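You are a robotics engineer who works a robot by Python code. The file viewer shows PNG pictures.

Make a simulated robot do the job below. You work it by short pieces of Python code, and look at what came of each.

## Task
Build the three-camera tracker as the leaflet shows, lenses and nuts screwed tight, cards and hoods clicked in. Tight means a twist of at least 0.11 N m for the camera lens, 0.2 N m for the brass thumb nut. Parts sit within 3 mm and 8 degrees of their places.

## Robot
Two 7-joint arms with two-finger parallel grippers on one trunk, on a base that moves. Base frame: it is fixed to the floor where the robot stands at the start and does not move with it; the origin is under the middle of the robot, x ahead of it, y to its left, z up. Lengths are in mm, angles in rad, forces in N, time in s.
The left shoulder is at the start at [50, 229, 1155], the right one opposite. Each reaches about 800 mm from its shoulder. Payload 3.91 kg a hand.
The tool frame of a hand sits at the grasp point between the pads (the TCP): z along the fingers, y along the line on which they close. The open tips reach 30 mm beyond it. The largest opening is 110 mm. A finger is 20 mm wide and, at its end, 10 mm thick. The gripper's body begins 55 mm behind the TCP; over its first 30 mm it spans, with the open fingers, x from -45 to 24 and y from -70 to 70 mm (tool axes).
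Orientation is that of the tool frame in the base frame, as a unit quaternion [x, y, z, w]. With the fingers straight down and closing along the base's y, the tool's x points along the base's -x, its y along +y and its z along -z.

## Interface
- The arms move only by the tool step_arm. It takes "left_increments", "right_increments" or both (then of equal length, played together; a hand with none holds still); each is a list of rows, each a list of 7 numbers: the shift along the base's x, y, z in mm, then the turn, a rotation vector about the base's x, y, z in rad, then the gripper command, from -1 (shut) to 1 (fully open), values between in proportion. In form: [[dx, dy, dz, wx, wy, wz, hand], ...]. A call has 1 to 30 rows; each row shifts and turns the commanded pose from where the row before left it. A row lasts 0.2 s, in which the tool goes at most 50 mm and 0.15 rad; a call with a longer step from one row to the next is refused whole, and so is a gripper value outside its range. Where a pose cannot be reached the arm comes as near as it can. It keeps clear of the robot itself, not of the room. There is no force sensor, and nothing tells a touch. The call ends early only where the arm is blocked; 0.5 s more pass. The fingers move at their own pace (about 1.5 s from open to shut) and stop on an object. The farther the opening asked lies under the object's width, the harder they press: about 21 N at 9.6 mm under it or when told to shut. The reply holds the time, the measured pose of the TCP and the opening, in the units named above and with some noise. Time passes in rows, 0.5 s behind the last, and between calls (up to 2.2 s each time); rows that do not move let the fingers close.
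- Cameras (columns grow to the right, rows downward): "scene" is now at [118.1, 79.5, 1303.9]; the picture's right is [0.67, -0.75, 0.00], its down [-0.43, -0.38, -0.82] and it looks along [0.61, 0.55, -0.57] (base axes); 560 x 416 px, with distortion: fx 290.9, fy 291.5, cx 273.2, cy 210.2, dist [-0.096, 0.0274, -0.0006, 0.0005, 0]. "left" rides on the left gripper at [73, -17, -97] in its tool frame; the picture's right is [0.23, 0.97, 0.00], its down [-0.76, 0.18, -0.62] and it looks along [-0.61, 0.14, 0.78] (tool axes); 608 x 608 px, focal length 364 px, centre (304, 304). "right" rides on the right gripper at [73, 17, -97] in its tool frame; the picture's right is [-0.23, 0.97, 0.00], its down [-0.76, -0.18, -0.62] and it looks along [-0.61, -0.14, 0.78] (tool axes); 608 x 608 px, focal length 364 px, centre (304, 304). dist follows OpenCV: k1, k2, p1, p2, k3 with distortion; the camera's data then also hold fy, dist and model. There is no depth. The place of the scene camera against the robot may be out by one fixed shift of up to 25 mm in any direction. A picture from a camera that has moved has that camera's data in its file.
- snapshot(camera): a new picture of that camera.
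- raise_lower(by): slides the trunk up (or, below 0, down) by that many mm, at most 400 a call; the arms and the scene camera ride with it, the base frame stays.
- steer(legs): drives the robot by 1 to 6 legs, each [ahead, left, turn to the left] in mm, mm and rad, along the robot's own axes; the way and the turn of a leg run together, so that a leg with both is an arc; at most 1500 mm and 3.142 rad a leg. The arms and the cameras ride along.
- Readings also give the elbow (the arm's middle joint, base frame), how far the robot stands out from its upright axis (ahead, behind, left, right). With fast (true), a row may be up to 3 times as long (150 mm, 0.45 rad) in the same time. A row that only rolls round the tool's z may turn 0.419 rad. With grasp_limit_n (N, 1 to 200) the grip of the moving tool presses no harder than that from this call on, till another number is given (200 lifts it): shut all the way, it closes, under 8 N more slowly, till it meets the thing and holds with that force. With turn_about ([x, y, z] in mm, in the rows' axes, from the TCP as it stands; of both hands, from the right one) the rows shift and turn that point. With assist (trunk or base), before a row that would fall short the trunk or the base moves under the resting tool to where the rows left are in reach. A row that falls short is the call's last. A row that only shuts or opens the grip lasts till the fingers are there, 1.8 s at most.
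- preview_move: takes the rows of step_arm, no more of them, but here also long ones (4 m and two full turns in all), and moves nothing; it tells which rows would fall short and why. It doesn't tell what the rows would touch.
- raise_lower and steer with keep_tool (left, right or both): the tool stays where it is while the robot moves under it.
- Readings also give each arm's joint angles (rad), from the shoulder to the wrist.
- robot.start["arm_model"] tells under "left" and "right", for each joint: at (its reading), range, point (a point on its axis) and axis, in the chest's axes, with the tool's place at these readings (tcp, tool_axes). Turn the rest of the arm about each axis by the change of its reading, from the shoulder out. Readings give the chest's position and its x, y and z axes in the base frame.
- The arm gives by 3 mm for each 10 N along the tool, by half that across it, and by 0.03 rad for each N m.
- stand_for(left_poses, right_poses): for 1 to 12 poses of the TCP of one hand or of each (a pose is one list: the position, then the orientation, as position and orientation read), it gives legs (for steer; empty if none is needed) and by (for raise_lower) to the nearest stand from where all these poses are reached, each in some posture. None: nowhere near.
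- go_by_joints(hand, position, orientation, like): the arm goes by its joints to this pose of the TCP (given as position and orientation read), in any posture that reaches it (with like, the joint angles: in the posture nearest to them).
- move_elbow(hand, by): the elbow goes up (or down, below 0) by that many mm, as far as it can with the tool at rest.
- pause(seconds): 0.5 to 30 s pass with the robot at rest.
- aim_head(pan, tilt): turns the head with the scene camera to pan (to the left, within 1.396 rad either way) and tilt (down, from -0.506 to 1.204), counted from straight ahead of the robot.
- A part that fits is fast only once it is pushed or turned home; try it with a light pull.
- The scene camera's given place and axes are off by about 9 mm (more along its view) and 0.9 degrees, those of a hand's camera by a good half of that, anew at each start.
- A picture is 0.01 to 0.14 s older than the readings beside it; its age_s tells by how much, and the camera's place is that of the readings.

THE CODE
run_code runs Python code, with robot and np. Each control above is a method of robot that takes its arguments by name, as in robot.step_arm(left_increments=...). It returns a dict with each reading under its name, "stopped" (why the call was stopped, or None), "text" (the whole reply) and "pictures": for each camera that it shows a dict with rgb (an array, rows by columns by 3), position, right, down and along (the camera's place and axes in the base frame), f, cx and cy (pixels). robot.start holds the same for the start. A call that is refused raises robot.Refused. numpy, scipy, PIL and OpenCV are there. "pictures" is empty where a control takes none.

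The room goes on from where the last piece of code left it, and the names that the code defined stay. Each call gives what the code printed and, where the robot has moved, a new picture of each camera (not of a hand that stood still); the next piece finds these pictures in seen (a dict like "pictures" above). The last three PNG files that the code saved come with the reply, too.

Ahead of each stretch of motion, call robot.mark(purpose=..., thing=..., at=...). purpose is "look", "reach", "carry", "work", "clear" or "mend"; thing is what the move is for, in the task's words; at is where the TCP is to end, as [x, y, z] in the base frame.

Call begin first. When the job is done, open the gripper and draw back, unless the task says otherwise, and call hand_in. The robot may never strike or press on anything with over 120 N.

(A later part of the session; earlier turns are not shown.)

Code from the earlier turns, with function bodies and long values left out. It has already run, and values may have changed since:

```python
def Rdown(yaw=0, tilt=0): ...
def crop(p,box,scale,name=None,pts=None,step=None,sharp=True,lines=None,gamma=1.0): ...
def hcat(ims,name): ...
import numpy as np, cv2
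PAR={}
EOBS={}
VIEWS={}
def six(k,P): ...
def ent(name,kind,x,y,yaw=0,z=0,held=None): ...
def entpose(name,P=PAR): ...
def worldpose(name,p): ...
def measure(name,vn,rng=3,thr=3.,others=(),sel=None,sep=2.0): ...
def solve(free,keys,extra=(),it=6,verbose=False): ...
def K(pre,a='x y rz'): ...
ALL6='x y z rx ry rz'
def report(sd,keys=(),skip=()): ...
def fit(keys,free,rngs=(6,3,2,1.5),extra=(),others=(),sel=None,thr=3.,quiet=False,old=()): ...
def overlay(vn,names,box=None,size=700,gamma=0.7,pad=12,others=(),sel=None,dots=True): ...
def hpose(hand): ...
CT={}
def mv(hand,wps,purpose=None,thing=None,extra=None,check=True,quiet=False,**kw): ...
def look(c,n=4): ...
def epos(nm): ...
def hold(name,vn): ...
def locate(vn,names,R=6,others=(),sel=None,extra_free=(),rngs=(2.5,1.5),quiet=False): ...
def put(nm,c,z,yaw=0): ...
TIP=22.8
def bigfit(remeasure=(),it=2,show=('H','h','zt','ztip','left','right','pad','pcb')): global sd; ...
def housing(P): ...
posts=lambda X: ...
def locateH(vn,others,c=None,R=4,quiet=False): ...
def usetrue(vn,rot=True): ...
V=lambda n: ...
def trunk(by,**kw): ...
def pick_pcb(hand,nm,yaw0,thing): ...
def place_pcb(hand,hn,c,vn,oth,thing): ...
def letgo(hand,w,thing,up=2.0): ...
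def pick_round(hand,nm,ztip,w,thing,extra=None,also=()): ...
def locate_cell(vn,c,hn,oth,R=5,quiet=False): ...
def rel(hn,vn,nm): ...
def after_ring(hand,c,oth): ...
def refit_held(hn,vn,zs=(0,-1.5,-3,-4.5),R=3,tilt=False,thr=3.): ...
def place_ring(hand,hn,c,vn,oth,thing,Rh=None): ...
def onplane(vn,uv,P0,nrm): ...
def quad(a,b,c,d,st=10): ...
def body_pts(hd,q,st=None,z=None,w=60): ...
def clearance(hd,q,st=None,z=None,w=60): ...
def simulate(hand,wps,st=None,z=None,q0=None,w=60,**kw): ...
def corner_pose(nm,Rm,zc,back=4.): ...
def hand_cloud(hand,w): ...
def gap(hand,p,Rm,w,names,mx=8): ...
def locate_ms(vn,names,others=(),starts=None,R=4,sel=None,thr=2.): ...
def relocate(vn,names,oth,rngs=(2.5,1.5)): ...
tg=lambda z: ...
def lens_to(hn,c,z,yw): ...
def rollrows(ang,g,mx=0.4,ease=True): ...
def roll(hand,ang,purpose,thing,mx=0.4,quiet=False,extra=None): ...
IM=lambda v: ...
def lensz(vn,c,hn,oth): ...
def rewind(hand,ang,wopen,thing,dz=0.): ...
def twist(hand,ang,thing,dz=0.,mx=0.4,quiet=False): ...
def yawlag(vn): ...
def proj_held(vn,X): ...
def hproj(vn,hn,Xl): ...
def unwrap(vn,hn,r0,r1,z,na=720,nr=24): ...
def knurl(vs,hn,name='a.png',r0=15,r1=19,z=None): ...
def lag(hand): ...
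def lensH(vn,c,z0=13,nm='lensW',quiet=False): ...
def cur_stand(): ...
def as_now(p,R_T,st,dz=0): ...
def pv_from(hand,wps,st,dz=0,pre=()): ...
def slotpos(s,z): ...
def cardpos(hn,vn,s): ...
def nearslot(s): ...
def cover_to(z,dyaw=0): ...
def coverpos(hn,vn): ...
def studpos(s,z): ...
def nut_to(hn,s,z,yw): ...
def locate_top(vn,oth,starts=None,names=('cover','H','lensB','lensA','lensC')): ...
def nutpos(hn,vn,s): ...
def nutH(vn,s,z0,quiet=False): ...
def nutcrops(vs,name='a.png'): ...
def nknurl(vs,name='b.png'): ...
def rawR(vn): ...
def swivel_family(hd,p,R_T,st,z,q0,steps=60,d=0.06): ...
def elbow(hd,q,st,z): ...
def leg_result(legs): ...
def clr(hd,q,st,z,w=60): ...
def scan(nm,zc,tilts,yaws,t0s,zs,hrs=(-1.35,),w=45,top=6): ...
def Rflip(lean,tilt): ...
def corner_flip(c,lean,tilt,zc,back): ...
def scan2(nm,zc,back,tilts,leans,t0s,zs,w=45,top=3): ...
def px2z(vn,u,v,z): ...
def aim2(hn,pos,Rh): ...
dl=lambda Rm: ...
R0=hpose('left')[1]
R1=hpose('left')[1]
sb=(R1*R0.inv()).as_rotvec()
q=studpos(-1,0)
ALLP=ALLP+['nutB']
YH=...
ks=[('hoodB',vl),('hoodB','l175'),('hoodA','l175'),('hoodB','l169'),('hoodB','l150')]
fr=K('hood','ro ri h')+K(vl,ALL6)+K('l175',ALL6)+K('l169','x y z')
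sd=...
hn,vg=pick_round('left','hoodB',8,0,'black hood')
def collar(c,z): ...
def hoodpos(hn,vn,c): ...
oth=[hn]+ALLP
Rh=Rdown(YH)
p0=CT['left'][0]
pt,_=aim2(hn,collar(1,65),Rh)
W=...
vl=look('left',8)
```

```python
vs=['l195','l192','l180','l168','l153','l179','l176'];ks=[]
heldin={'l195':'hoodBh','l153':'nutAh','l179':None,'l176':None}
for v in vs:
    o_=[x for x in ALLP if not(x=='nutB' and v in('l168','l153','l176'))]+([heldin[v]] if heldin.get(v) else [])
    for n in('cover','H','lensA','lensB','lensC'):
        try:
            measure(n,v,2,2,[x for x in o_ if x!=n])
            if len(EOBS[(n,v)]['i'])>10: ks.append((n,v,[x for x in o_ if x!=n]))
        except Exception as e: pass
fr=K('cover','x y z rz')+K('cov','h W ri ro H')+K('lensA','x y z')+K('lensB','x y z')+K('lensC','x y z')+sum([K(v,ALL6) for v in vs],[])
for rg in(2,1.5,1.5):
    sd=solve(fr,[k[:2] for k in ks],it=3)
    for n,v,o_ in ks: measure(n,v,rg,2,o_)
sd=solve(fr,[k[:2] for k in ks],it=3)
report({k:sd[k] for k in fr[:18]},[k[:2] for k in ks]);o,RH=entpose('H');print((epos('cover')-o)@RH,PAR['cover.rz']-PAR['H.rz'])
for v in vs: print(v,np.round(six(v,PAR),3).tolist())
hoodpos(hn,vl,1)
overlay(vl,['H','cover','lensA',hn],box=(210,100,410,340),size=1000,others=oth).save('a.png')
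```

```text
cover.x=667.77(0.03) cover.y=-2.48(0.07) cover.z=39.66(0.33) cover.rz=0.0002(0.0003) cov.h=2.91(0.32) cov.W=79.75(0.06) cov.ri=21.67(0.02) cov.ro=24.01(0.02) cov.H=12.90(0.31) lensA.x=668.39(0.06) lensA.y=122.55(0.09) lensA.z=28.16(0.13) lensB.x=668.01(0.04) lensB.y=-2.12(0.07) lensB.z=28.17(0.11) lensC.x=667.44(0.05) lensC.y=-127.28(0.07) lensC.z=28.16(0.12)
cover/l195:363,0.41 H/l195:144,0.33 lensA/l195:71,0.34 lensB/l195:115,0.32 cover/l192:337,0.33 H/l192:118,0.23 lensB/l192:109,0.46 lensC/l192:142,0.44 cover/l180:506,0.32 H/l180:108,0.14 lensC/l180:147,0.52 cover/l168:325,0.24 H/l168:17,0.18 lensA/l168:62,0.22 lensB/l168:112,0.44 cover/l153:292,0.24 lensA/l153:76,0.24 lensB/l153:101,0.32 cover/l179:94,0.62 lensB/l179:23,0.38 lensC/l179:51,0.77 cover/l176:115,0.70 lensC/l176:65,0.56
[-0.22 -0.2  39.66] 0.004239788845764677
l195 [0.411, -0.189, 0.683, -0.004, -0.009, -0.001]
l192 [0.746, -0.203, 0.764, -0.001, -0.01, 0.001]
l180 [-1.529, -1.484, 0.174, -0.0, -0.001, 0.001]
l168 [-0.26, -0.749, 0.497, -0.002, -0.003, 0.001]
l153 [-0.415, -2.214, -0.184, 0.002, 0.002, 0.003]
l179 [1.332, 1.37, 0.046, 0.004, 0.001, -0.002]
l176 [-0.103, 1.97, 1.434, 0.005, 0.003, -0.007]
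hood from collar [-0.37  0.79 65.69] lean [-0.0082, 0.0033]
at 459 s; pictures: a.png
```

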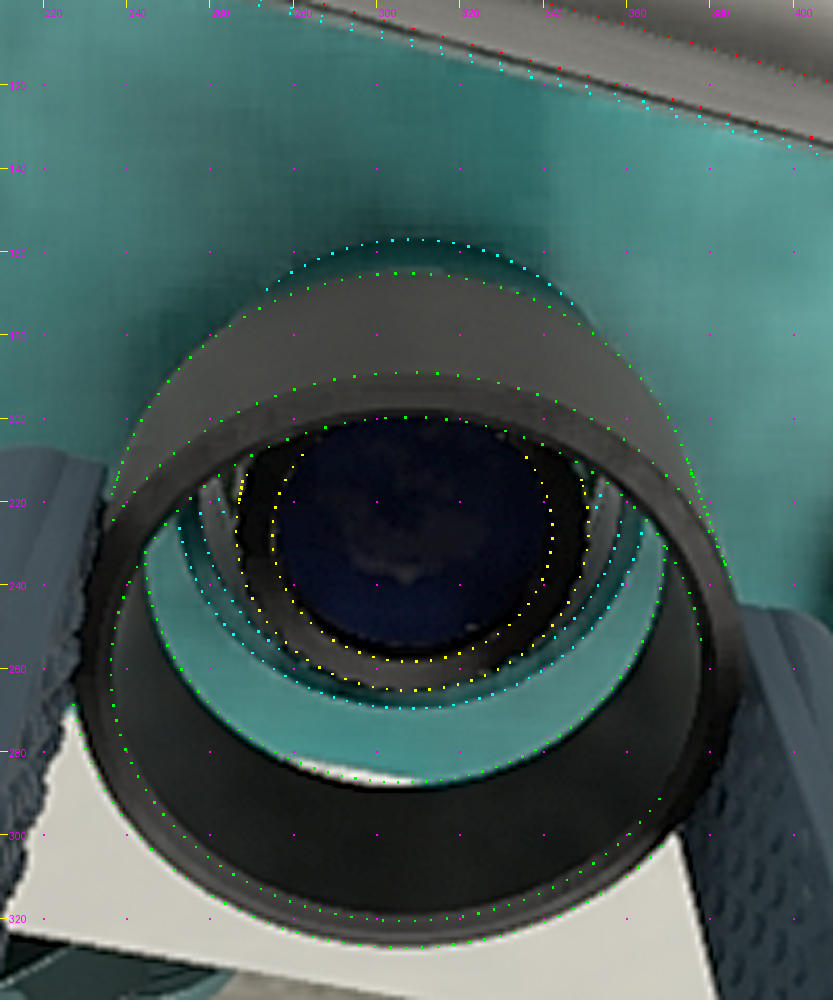

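```python
usetrue(vl,False)
pt,_=aim2(hn,collar(1,54.6),Rh)
mv('left',[(pt,Rh,None,4)],'carry','black hood to the left collar')
def locate_cov(vn,oth,names,starts):
    locate_top(vn,oth,starts);relocate(vn,names,oth,rngs=(1.5,1.5))
vl=look('left',10);locate_top(vl,oth,[(0.5,0,0.5),(0,-1.5,0),(0,0,2)]);hoodpos(hn,vl,1)
relocate(vl,['cover','lensA'],oth,rngs=(1.5,1.5));hoodpos(hn,vl,1)
overlay(vl,['cover','lensA',hn],box=(215,140,400,340),size=1000,others=oth).save('a.png');crop(IM(vl),(225,200,390,310),8,'b.png',gamma=0.55)
```

```text
t=460.0 left p=[666.41 121.37 893.22] yaw=-3.140 err=[-1.14 -1.02  0.12] rerr=[0.0012, -0.0008, 0.0036] w=55.2 q=[1.72, 1.28, -1.74, 2.44, 1.58, -1.52, -0.67] elbow=[ 889.  324. 1097.] chest z=1086
  start (0.5, 0, 0.5) -> [0.256, 0.772, 0.544, -0.004, -0.009, -0.001] score 374 res 0.34
  start (0, -1.5, 0) -> [0.257, 0.771, 0.543, -0.004, -0.009, -0.001] score 373 res 0.34
  start (0, 0, 2) -> [1.755, 3.317, 0.49, -0.018, -0.001, 0.006] score 186 res 0.62
hood from collar [ 0.36 -0.66 54.7 ] lean [-0.0102, 0.0027]
l196 [1.218, 0.581, -0.063, -0.002, -0.002, -0.0] ['0.25', '0.37']
hood from collar [ 0.31 -0.69 54.59] lean [-0.0025, 0.0013]
at 460 s; pictures: scene, left, a.png, b.png
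```

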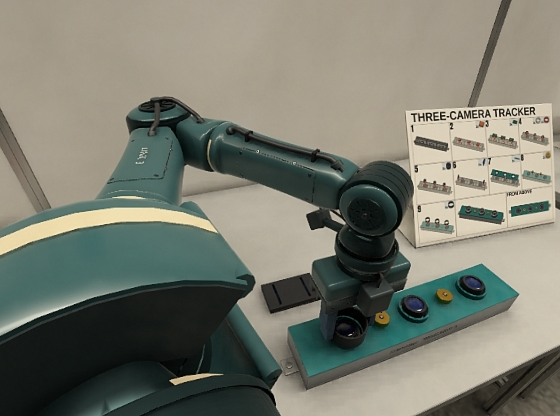

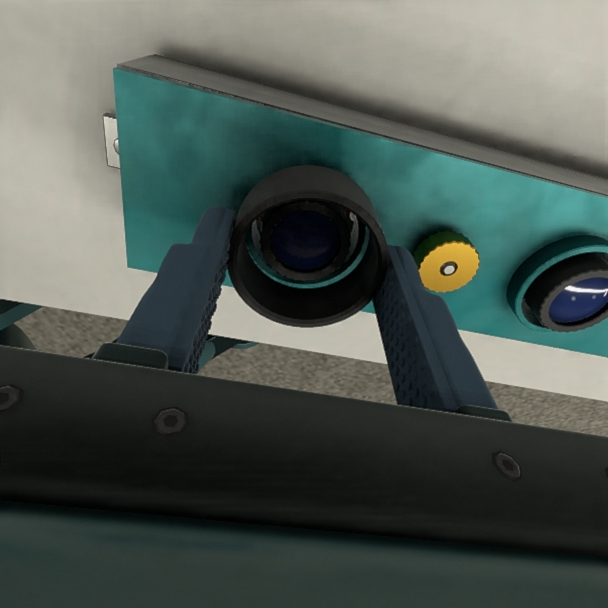

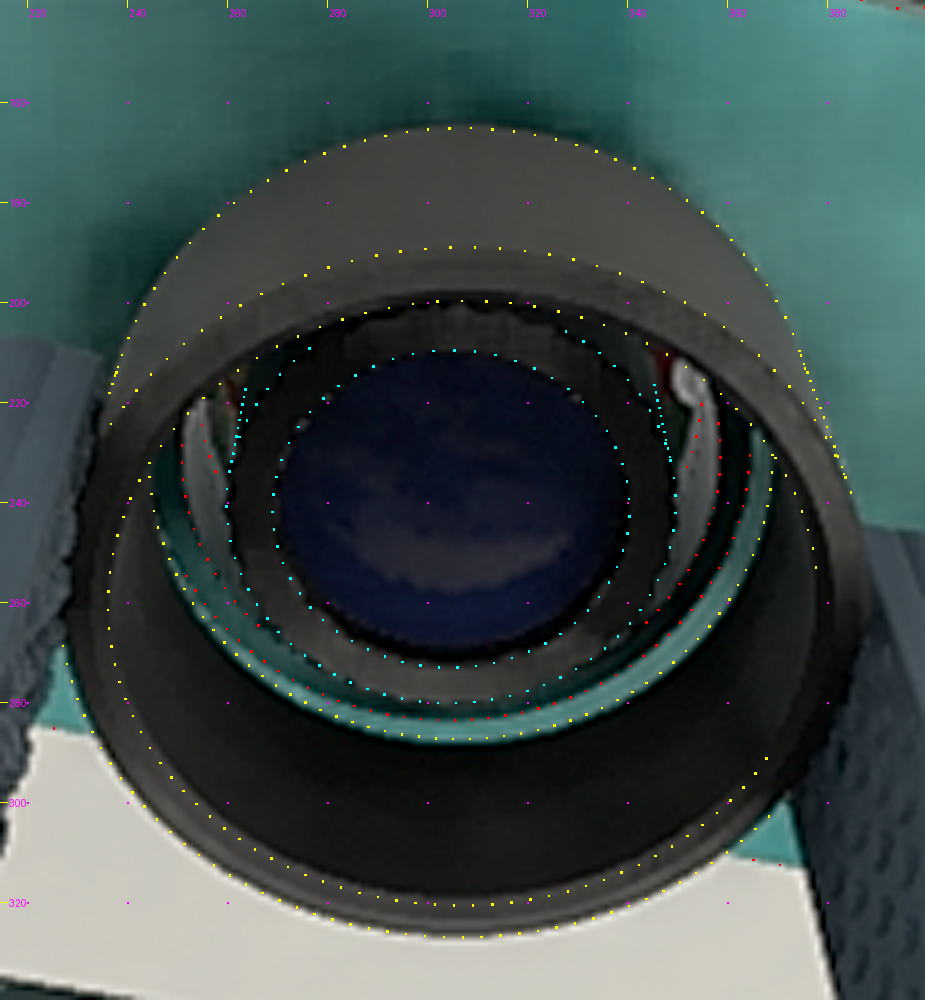

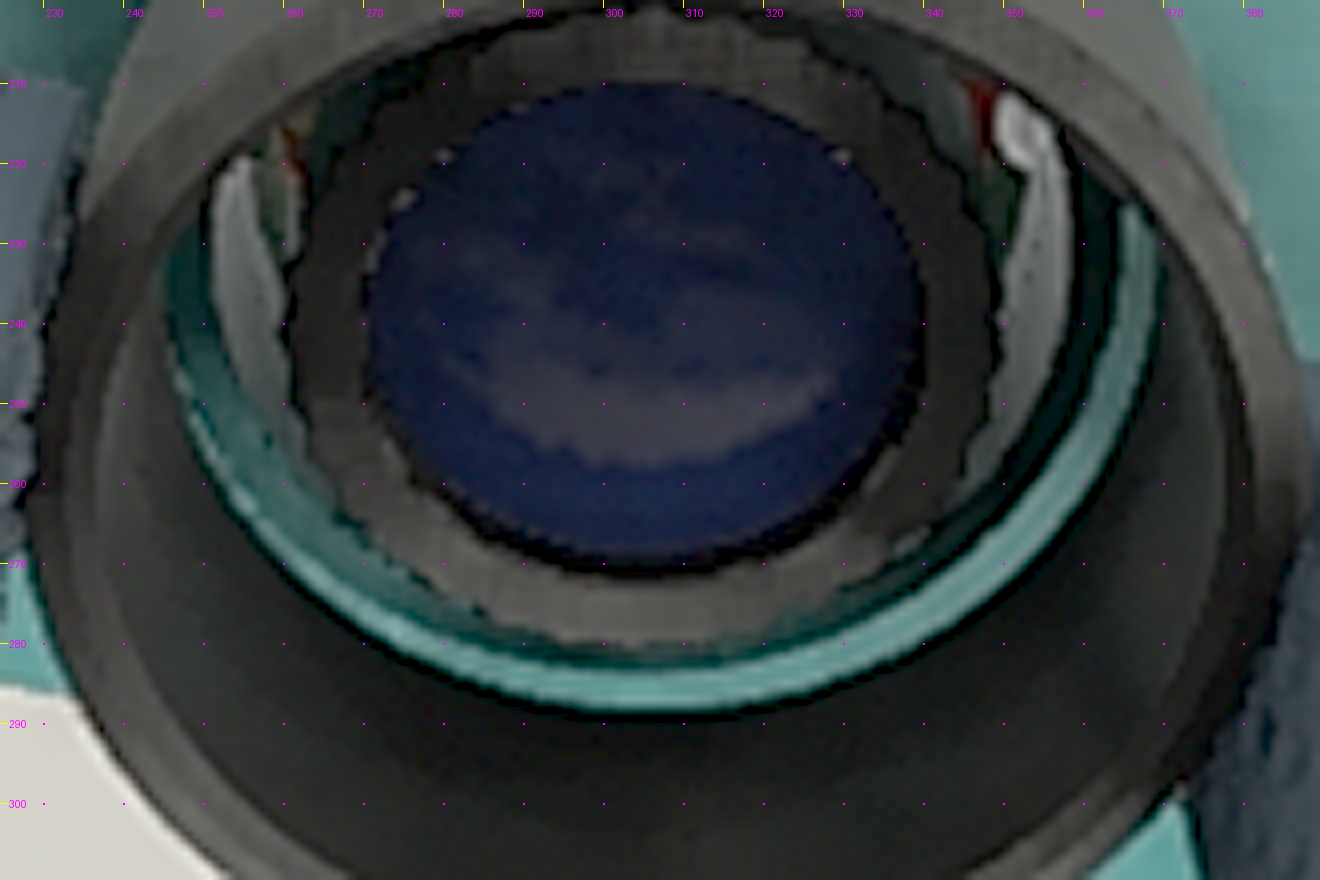

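```python
usetrue(vl,False)
p1,_=aim2(hn,collar(1,54.0),Rh);p2,_=aim2(hn,collar(1,49.0),Rh)
mv('left',[(p1,Rh,None,1.2),(p2,Rh,None,1.3)],'carry','black hood onto the left collar',ease=False)
def hoodcheck(c,near,starts=((0.5,0,0.5),(0,-1.5,0),(0,0,-1))):
    v=look('left',8);locate_top(v,oth,list(starts));relocate(v,['cover']+near,oth,rngs=(1.5,1.5));q=hoodpos(hn,v,c);yawlag(v);return v,q
vl,q=hoodcheck(1,['lensA','lensB','nutA'])
overlay(vl,['cover','lensA',hn],box=(215,140,400,340),size=900,others=oth).save('a.png')
```

```text
t=461.2 left p=[666.47 124.28 888.57] yaw=-3.141 err=[-1.08  1.9   1.07] rerr=[0.0002, -0.0003, 0.0024] w=55.2 q=[1.7, 1.28, -1.75, 2.44, 1.56, -1.51, -0.67] elbow=[ 889.  324. 1097.] chest z=1086
  start (0.5, 0, 0.5) -> [0.369, -0.994, 0.393, -0.003, -0.011, 0.0] score 364 res 0.35
  start (0, -1.5, 0) -> [0.372, -0.985, 0.388, -0.003, -0.011, 0.0] score 365 res 0.35
  start (0, 0, -1) -> [0.37, -0.985, 0.388, -0.003, -0.011, 0.0] score 365 res 0.35
l197 [1.652, -0.901, -0.33, -0.004, -0.001, 0.001] ['0.28', '0.50', '0.37', '0.36']
hood from collar [ 0.75  0.48 49.72] lean [-0.0015, 0.0034]
true rot err [-0.0034, -0.0015, 0.0031] true pos err [0.7  0.58 0.72]
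at 461 s; pictures: scene, left, a.png
```

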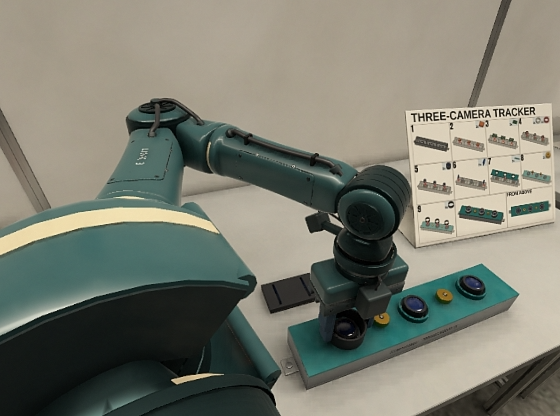

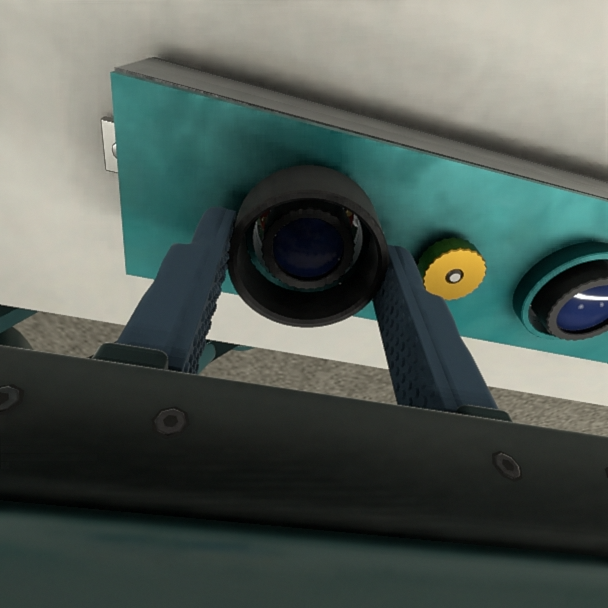

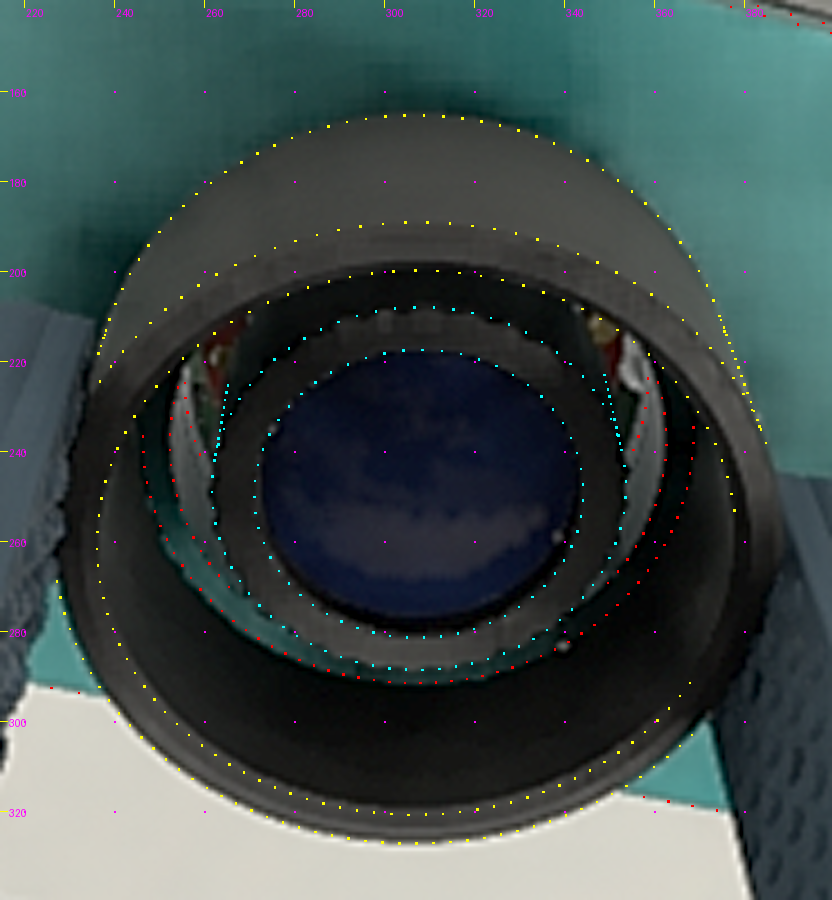

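```python
p0=CT['left'][0]
mv('left',[(p0+[0.2,0.2,-8.0],None,None,1.5)],'work','press the black hood home',ease=False)
vl,q=hoodcheck(1,['lensA','lensB','nutA'])
sv=six(hn,PAR).copy();refit_held(hn,vl,zs=(0,1.5,3));hoodpos(hn,vl,1)
overlay(vl,['cover','lensA',hn],box=(215,140,400,340),size=900,others=oth).save('a.png')
```

```text
t=462.6 left p=[666.88 122.4  883.37] yaw=3.141 err=[-0.87 -0.19  3.86] rerr=[-0.0016, 0.0005, 0.0015] w=55.2 q=[1.69, 1.28, -1.75, 2.44, 1.54, -1.5, -0.66] elbow=[ 888.  327. 1095.] chest z=1087
  start (0.5, 0, 0.5) -> [-0.43, 0.389, 0.633, -0.002, -0.012, 0.001] score 368 res 0.34
  start (0, -1.5, 0) -> [-0.425, 0.392, 0.628, -0.002, -0.012, 0.001] score 368 res 0.35
  start (0, 0, -1) -> [-0.426, 0.409, 0.61, -0.002, -0.012, 0.001] score 367 res 0.35
l198 [0.956, 0.564, -0.257, -0.002, -0.001, 0.001] ['0.27', '0.50', '0.32', '0.38']
hood from collar [ 0.46  0.15 44.55] lean [-0.0008, 0.0039]
true rot err [-0.0039, -0.0008, 0.0026] true pos err [0.24 0.07 3.55]
hoodBh [-0.256, -0.005, -31.055, 0.0, 0.0, 3.14] res 0.23 n 205
hood from collar [ 0.52  0.19 44.48] lean [-0.0008, 0.0039]
at 463 s; pictures: scene, left, a.png
```

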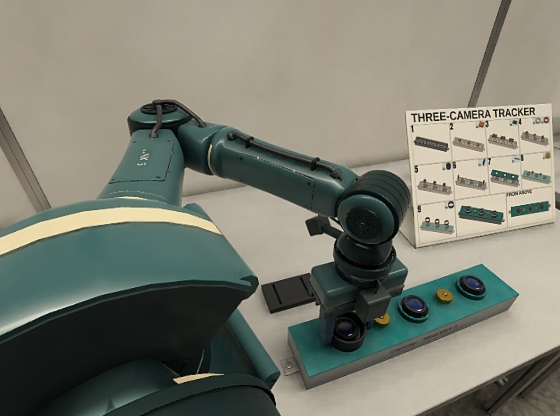

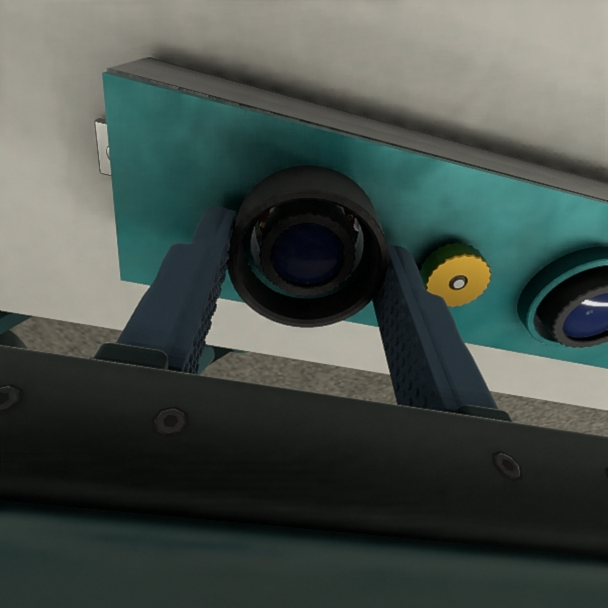

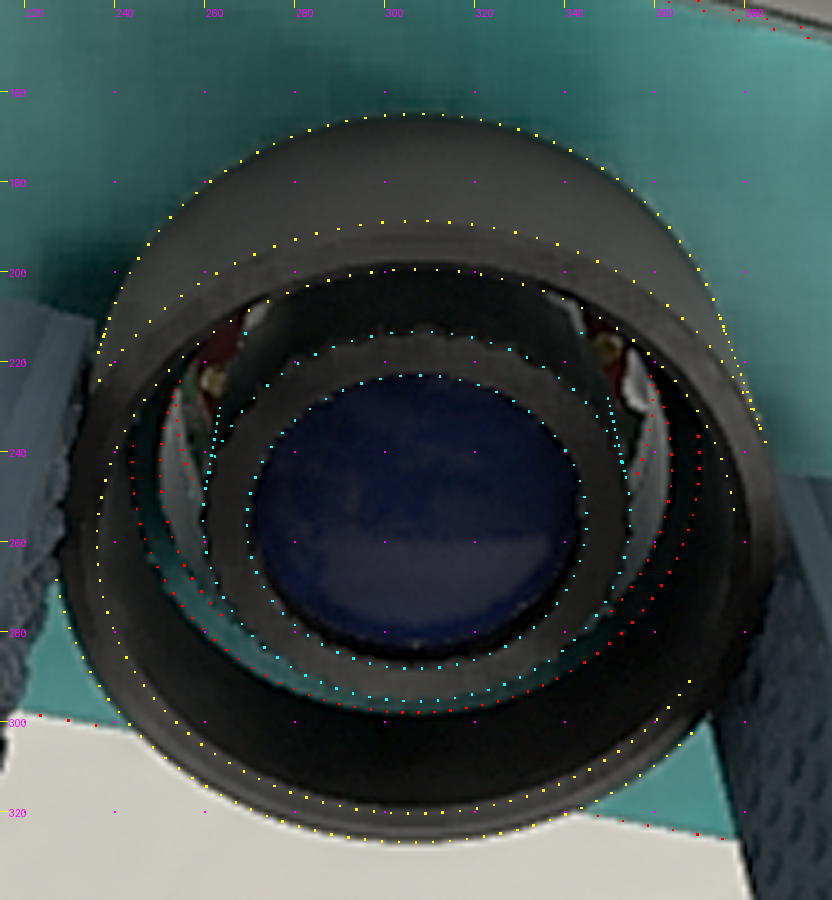

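```python
for k,v_ in zip(K(hn,ALL6),sv): PAR[k]=v_
p0=CT['left'][0]
mv('left',[(p0+[0,0,-4.8],None,None,1.3)],'work','press the black hood home',ease=False)
vl,q=hoodcheck(1,['lensA','lensB','nutA'])
refit_held(hn,vl,zs=(0,1.5,3));hoodpos(hn,vl,1)
overlay(vl,['cover','lensA',hn],box=(215,140,400,340),size=900,others=oth).save('a.png')
```

```text
t=463.7 left p=[666.84 122.4  883.34] yaw=3.142 err=[-0.92 -0.19  8.63] rerr=[-0.002, 0.0, 0.0015] w=55.2 q=[1.69, 1.28, -1.75, 2.44, 1.54, -1.5, -0.67] elbow=[ 889.  322. 1096.] chest z=1087
  start (0.5, 0, 0.5) -> [-0.49, 0.375, 0.716, -0.002, -0.013, 0.001] score 380 res 0.32
  start (0, -1.5, 0) -> [-0.488, 0.378, 0.713, -0.002, -0.013, 0.001] score 379 res 0.33
  start (0, 0, -1) -> [-0.485, 0.389, 0.706, -0.002, -0.013, 0.001] score 380 res 0.33
l199 [0.95, 0.545, -0.2, -0.002, -0.002, 0.001] ['0.28', '0.48', '0.33', '0.42']
hood from collar [ 0.48  0.13 44.56] lean [-0.0017, 0.0042]
true rot err [-0.0042, -0.0017, 0.0026] true pos err [0.22 0.06 8.36]
hoodBh [-0.253, -0.023, -31.049, 0.0, 0.0, 3.14] res 0.23 n 202
hood from collar [ 0.53  0.19 44.49] lean [-0.0017, 0.0042]
at 464 s; pictures: scene, a.png
```

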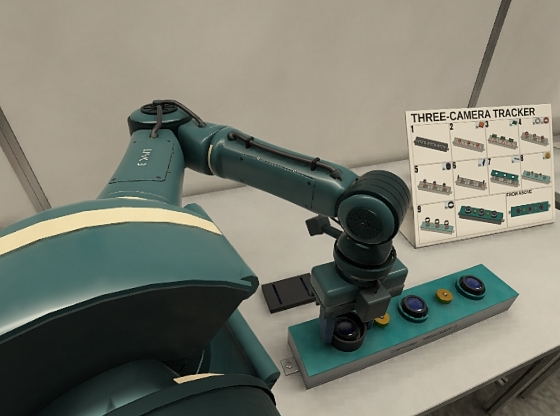

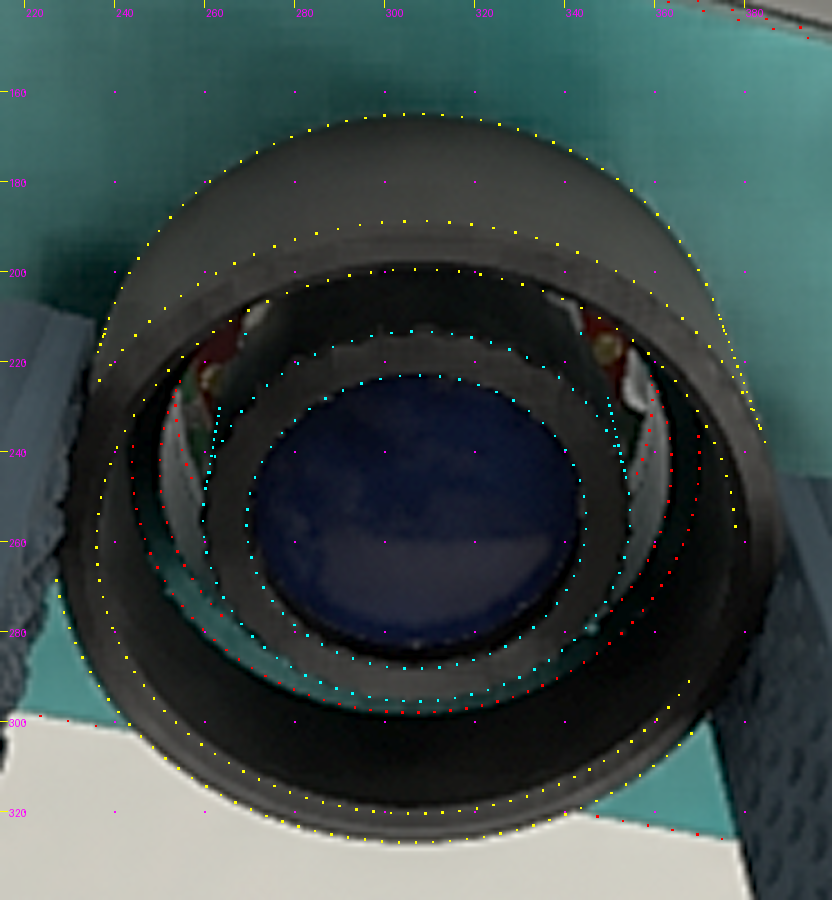

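```python
for k,v_ in zip(K(hn,ALL6),sv): PAR[k]=v_
p0=CT['left'][0]
mv('left',[(p0+[0,0,10.2],None,None,2.6)],'work','light pull on the black hood',ease=False)
vl,q=hoodcheck(1,['lensA','lensB','nutA'])
vs_=look('scene',8);crop(IM(vs_),(300,290,420,370),10,'a.png',gamma=0.7)
```

```text
t=464.7 left p=[666.97 122.38 883.32] yaw=3.141 err=[-0.78 -0.2  -1.58] rerr=[-0.0009, 0.0014, 0.0015] w=55.2 q=[1.69, 1.28, -1.75, 2.44, 1.54, -1.5, -0.66] elbow=[ 889.  322. 1096.] chest z=1087
  start (0.5, 0, 0.5) -> [-0.543, 0.37, 0.717, -0.002, -0.013, 0.001] score 376 res 0.34
  start (0, -1.5, 0) -> [-0.536, 0.383, 0.708, -0.002, -0.013, 0.001] score 375 res 0.34
  start (0, 0, -1) -> [-0.529, 0.385, 0.699, -0.002, -0.013, 0.001] score 375 res 0.34
l200 [0.873, 0.525, -0.175, -0.002, -0.002, 0.001] ['0.27', '0.48', '0.28', '0.39']
hood from collar [ 0.47  0.15 44.57] lean [-0.0001, 0.003]
true rot err [-0.003, -0.0001, 0.0026] true pos err [ 0.27  0.04 -1.83]
at 465 s; pictures: scene, a.png
```

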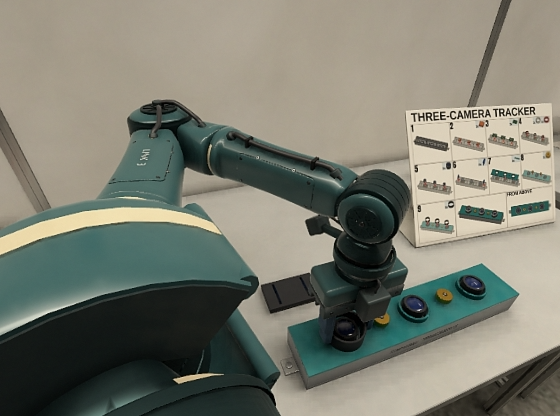

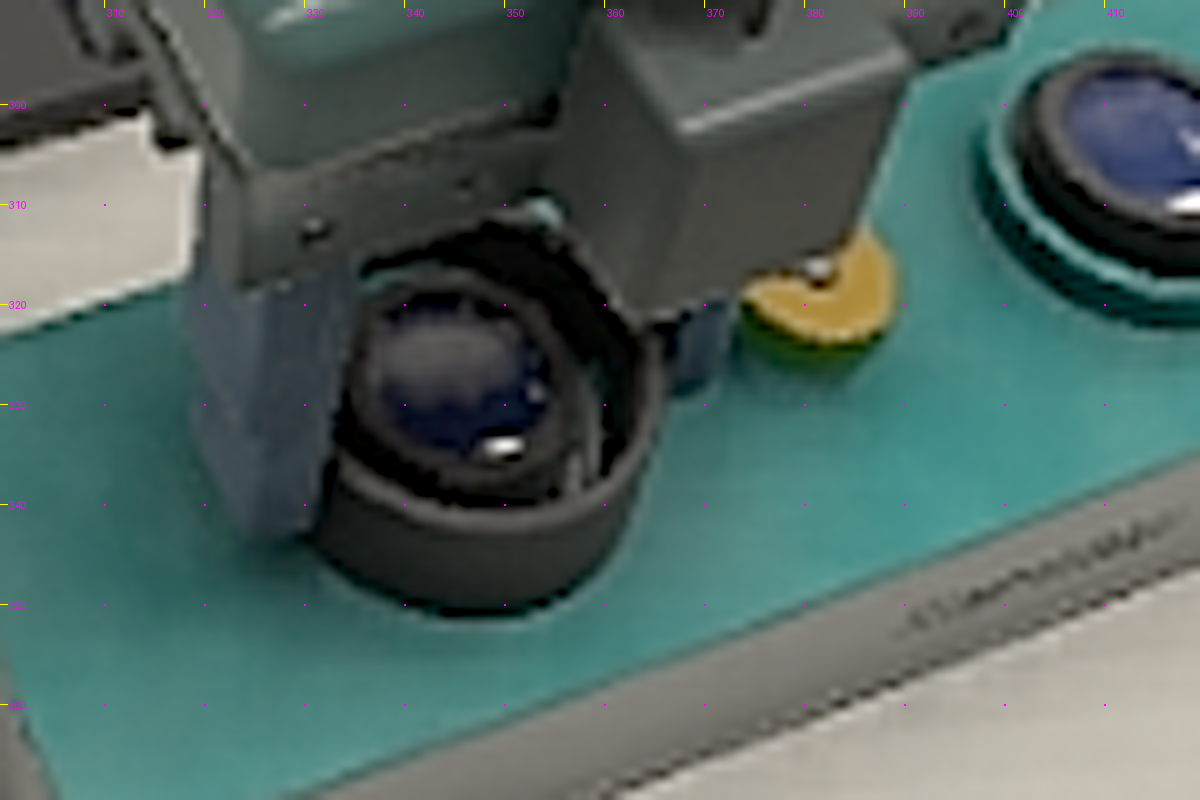

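```python
q=collar(1,44.5);ent('hoodB','hood',q[0]+0.3,q[1]+0.1,0,44.5);ALLP=ALLP+['hoodB']
letgo('left',66,'black hood',up=0)
usetrue(vl,False);p0=CT['left'][0]+[0,0,1.8];CT['left']=(p0,CT['left'][1])
LA,TA=-0.62,0.3
pg,Rg=corner_flip(epos('hoodA'),LA,TA,6.5,4)
W=[(p0+[0,0,22],None,None,20),(p0+[35,-12,40],None,None,30),((990,-25,905),Rg,74,45),(pg+[0,0,30]-dl(Rg),Rg,None,28)]
simulate('left',W,w=74)
mv('left',W,'reach','black hood (far)')
for k,v_ in zip(K('st8','x y z'),dl(Rg)): PAR[k]=v_
vl=look('left',8);locate(vl,['hoodA'],R=6);usetrue(vl,False);print(CT['left'][0]-pg)
overlay(vl,['hoodA'],size=800).save('a.png')
```

```text
sim end q [ 1.57  1.01 -1.73  0.86  1.51 -1.19 -2.57] e 0.000 worst (98, 'wrist', array([1054.,  -54.,  868.])) end: wrist 98 wall 98 low body 101
t=469.0 left p=[1051.28  -53.81  868.95] yaw=2.526 err=[-2.67  0.27  0.74] rerr=[-0.0014, 0.0024, 0.0038] w=74.3 q=[1.6, 1.02, -1.78, 0.88, 1.53, -1.18, -2.55] elbow=[ 869.  247. 1087.] chest z=1084
l202 shift [ 0.87 -0.98 -1.23] [-0.0024, -0.0024, 0.0004] sd [0.36 0.38 0.2 ]

hoodA/l202:249,0.10
[-1.53 -1.   29.4 ]
at 469 s; pictures: scene, left, a.png
```

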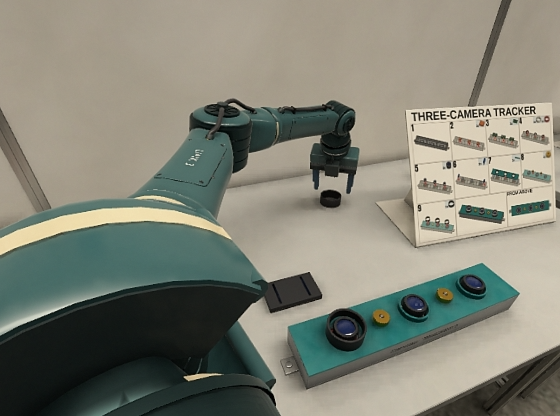

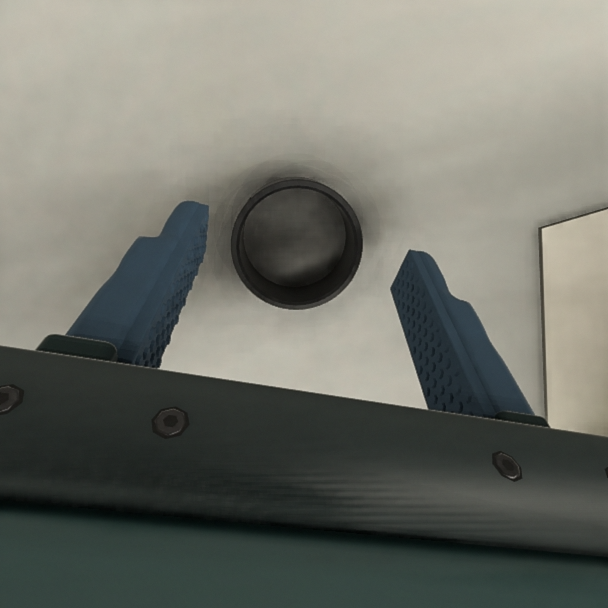

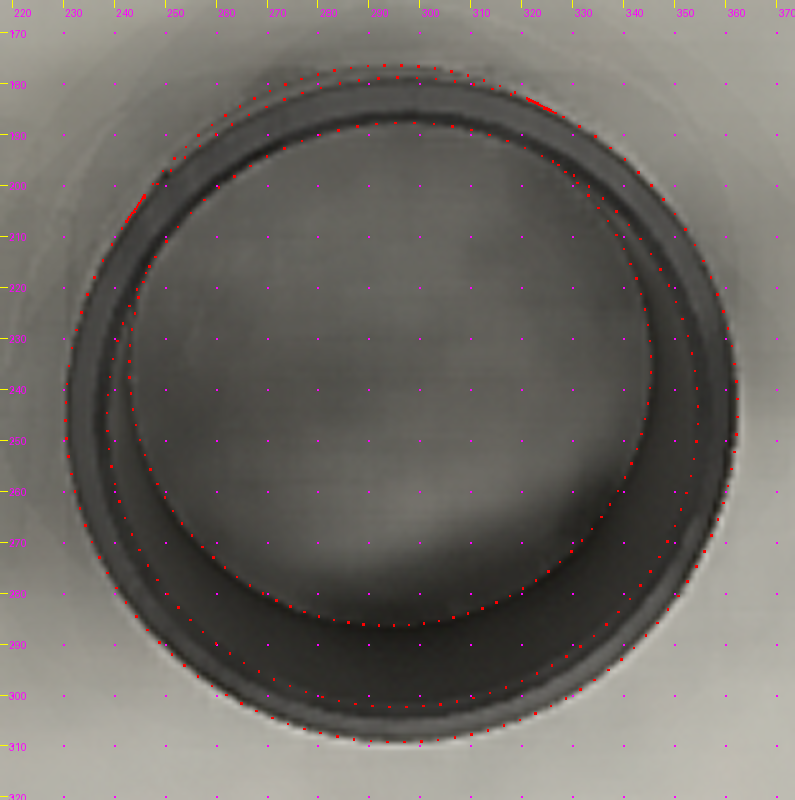

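```python
mv('left',[(pg,Rg,None,10)],'reach','black hood (far)',quiet=True)
mv('left',[(None,None,0)],'work','grip the black hood')
vg=look('left',8);locate(vg,['hoodA'],R=3);hn=hold('hoodA',vg);usetrue(vg,False);print(CT['left'][0]-pg)
oth=[hn]+ALLP;p0=CT['left'][0];Rh=Rdown(2.75,-TA)
pt,_=aim2(hn,collar(0,66),Rh);print(gap('left',aim2(hn,collar(0,44),Rh)[0],Rh,68,['nutA','nutB','hoodB','lensC','cover']))
pt=pt-(dl(Rh)-dl(Rg))
W=[(p0+[0,0,5],None,None,4),(p0+[-30,6,50],None,None,28),((745,-2,915),Rh,None,45),(pt+[6,0,7],Rh,None,30),(pt,Rh,None,8)]
simulate('left',W,w=56)
mv('left',W,'carry','black hood to the middle collar')
for k,v_ in zip(K('st8','x y z'),dl(Rh)): PAR[k]=v_
vl=look('left',8);locate_top(vl,oth,[(0,0,0),(0,-2,0),(0,0,1.5),(2,0,0),(-2,0,0)]);fit([(hn,vl)],K(hn,'x y'),rngs=(2,1.5),others=[]);relocate(vl,['cover','lensB','nutA','nutB'],oth,rngs=(1.5,1.5));hoodpos(hn,vl,0)
overlay(vl,['H','cover','lensB','nutA','nutB',hn],box=(80,40,560,400),size=1200,others=oth).save('a.png')
```

```text
t=471.5 left p=[1055.79  -55.56  839.6 ] yaw=2.527 err=[-0.32  0.07  0.99] rerr=[-0.0035, -0.0006, 0.0047] w=55.9 q=[1.53, 1.0, -1.77, 0.86, 1.54, -1.13, -2.55] elbow=[ 869.  241. 1074.] chest z=1084
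l203 shift [ 0.48  0.02 -0.38] [-0.0007, 0.0002, -0.0] sd [0.3  0.33 0.18]

hoodA/l203:217,0.15
hoodAh [7.967, -0.006, -30.718, 0.0, -0.303, -2.504]
[0.14 0.01 0.61]
{'nutB': 4.0}
sim end q [ 1.75  0.86 -1.77  2.11  1.39 -1.62 -0.99] e 0.000 worst (84, 'body', array([946., -36., 897.])) end: finger 208 wall 319 low body 138
t=475.1 left p=[666.96  -1.64 904.73] yaw=2.750 err=[ 0.84  0.82 -0.5 ] rerr=[0.0032, 0.0015, 0.0011] w=55.9 q=[1.76, 0.85, -1.78, 2.12, 1.4, -1.62, -0.97] elbow=[ 847.  205. 1119.] chest z=1082
  start (0, 0, 0) -> [-0.893, 0.016, 0.492, -0.004, 0.0, -0.0] score 506 res 0.32
  start (0, -2, 0) -> [-0.893, 0.017, 0.492, -0.004, 0.0, -0.0] score 506 res 0.32
  start (0, 0, 1.5) -> [-0.89, 0.022, 0.491, -0.005, 0.0, -0.0] score 506 res 0.32
  start (2, 0, 0) -> [-0.893, 0.016, 0.492, -0.004, 0.0, -0.0] score 506 res 0.32
  start (-2, 0, 0) -> [-0.893, 0.016, 0.492, -0.004, 0.0, -0.0] score 506 res 0.32
hoodAh.x=7.99(0.04) hoodAh.y=-0.01(0.04)
hoodAh/l204:223,0.16
l204 [-0.057, 0.296, 0.631, -0.005, 0.005, -0.001] ['0.36', '0.43', '0.47', '0.56']
hood from collar [ 0.04  0.52 66.32] lean [0.0088, 0.001]
at 475 s; pictures: scene, left, a.png
```

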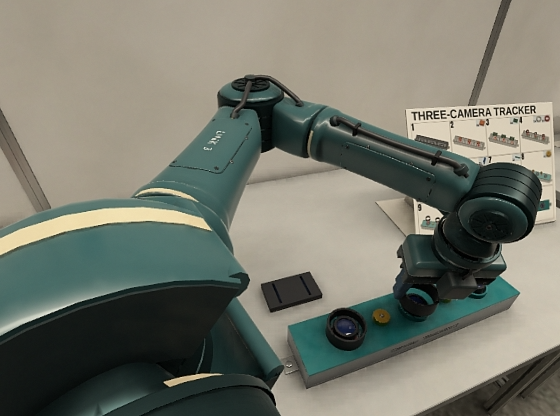

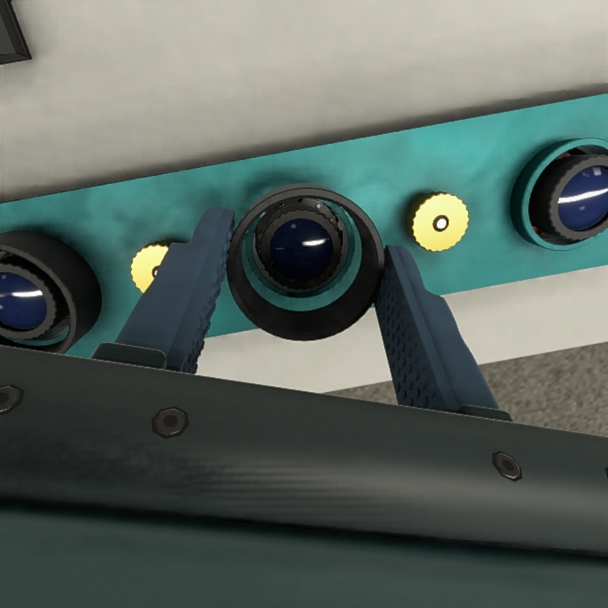

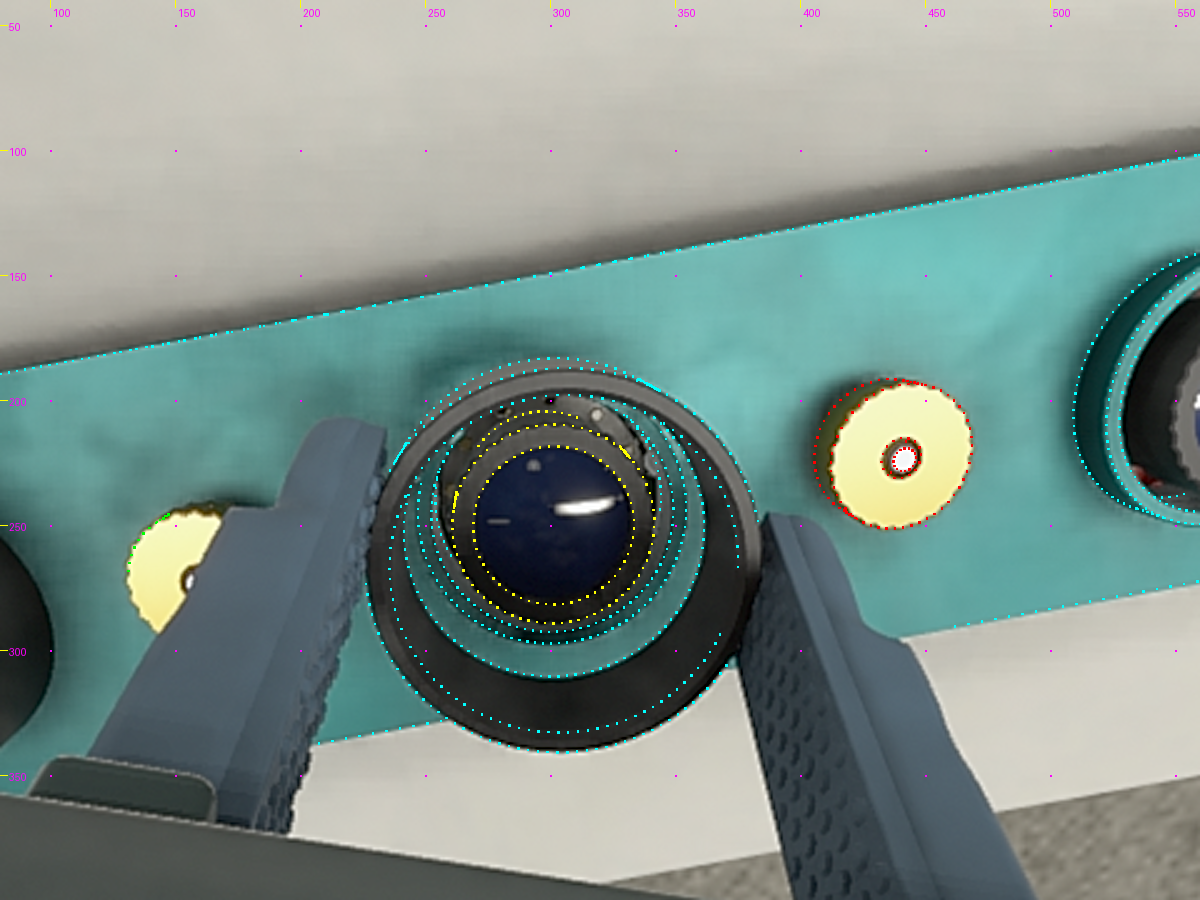

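```python
usetrue(vl,False);NEAR=['lensB','nutA','nutB']
pt,_=aim2(hn,collar(0,56.0),Rh)
mv('left',[(pt,Rh,None,4)],'carry','black hood to the middle collar')
vl,q=hoodcheck(0,NEAR,((0,0,0.5),(0,-1.5,0),(-1.5,0,0)))
ims=[overlay(vl,['cover','lensB',hn],box=(215,170,400,350),size=700,others=oth)]
if np.hypot(q[0],q[1])<1.5 and q[2]>54.6:
    usetrue(vl,False)
    p1,_=aim2(hn,collar(0,55.0),Rh);p2,_=aim2(hn,collar(0,49.5),Rh)
    mv('left',[(p1,Rh,None,1.2),(p2,Rh,None,1.3)],'carry','black hood onto the middle collar',ease=False)
    vl,q=hoodcheck(0,NEAR,((0,0,0.5),(0,-1.5,0),(-1.5,0,0)))
    ims.append(overlay(vl,['cover','lensB',hn],box=(215,170,400,350),size=700,others=oth))
hcat(ims,'a.png')
```

```text
t=476.3 left p=[664.98  -1.97 896.14] yaw=2.749 err=[-1.45 -0.02  0.91] rerr=[0.0022, 0.0018, -0.001] w=55.9 q=[1.74, 0.85, -1.78, 2.12, 1.38, -1.61, -0.96] elbow=[ 845.  200. 1118.] chest z=1082
  start (0, 0, 0.5) -> [1.228, 0.684, 0.012, -0.003, -0.002, 0.001] score 504 res 0.28
  start (0, -1.5, 0) -> [1.228, 0.685, 0.012, -0.003, -0.002, 0.001] score 504 res 0.28
  start (-1.5, 0, 0) -> [1.228, 0.685, 0.012, -0.003, -0.002, 0.001] score 504 res 0.28
l205 [1.963, 0.826, 0.076, -0.003, 0.002, 0.0] ['0.33', '0.40', '0.41', '0.61']
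hood from collar [ 0.17  0.43 57.06] lean [0.0064, -0.0002]
true rot err [-0.0007, 0.0037, -0.0007] true pos err [0.29 0.45 1.07]
t=478.0 left p=[664.98  -2.68 888.58] yaw=2.748 err=[-1.45 -0.74 -0.15] rerr=[0.0028, 0.0004, -0.0016] w=55.9 q=[1.73, 0.85, -1.79, 2.11, 1.36, -1.6, -0.96] elbow=[ 849.  202. 1112.] chest z=1082
  start (0, 0, 0.5) -> [1.222, 0.708, 0.48, -0.004, -0.001, 0.0] score 445 res 0.29
  start (0, -1.5, 0) -> [1.221, 0.69, 0.479, -0.004, -0.001, 0.0] score 442 res 0.29
  start (-1.5, 0, 0) -> [1.225, 0.694, 0.479, -0.004, -0.001, 0.0] score 444 res 0.29
l206 [1.801, 0.778, 0.601, -0.003, 0.003, 0.001] ['0.27', '0.38', '0.36', '0.59']
hood from collar [-0.09 -0.39 50.07] lean [0.006, -0.0004]
true rot err [-0.0005, 0.0033, -0.0009] true pos err [ 0.02 -0.37  0.57]
at 478 s; pictures: scene, left, a.png
```

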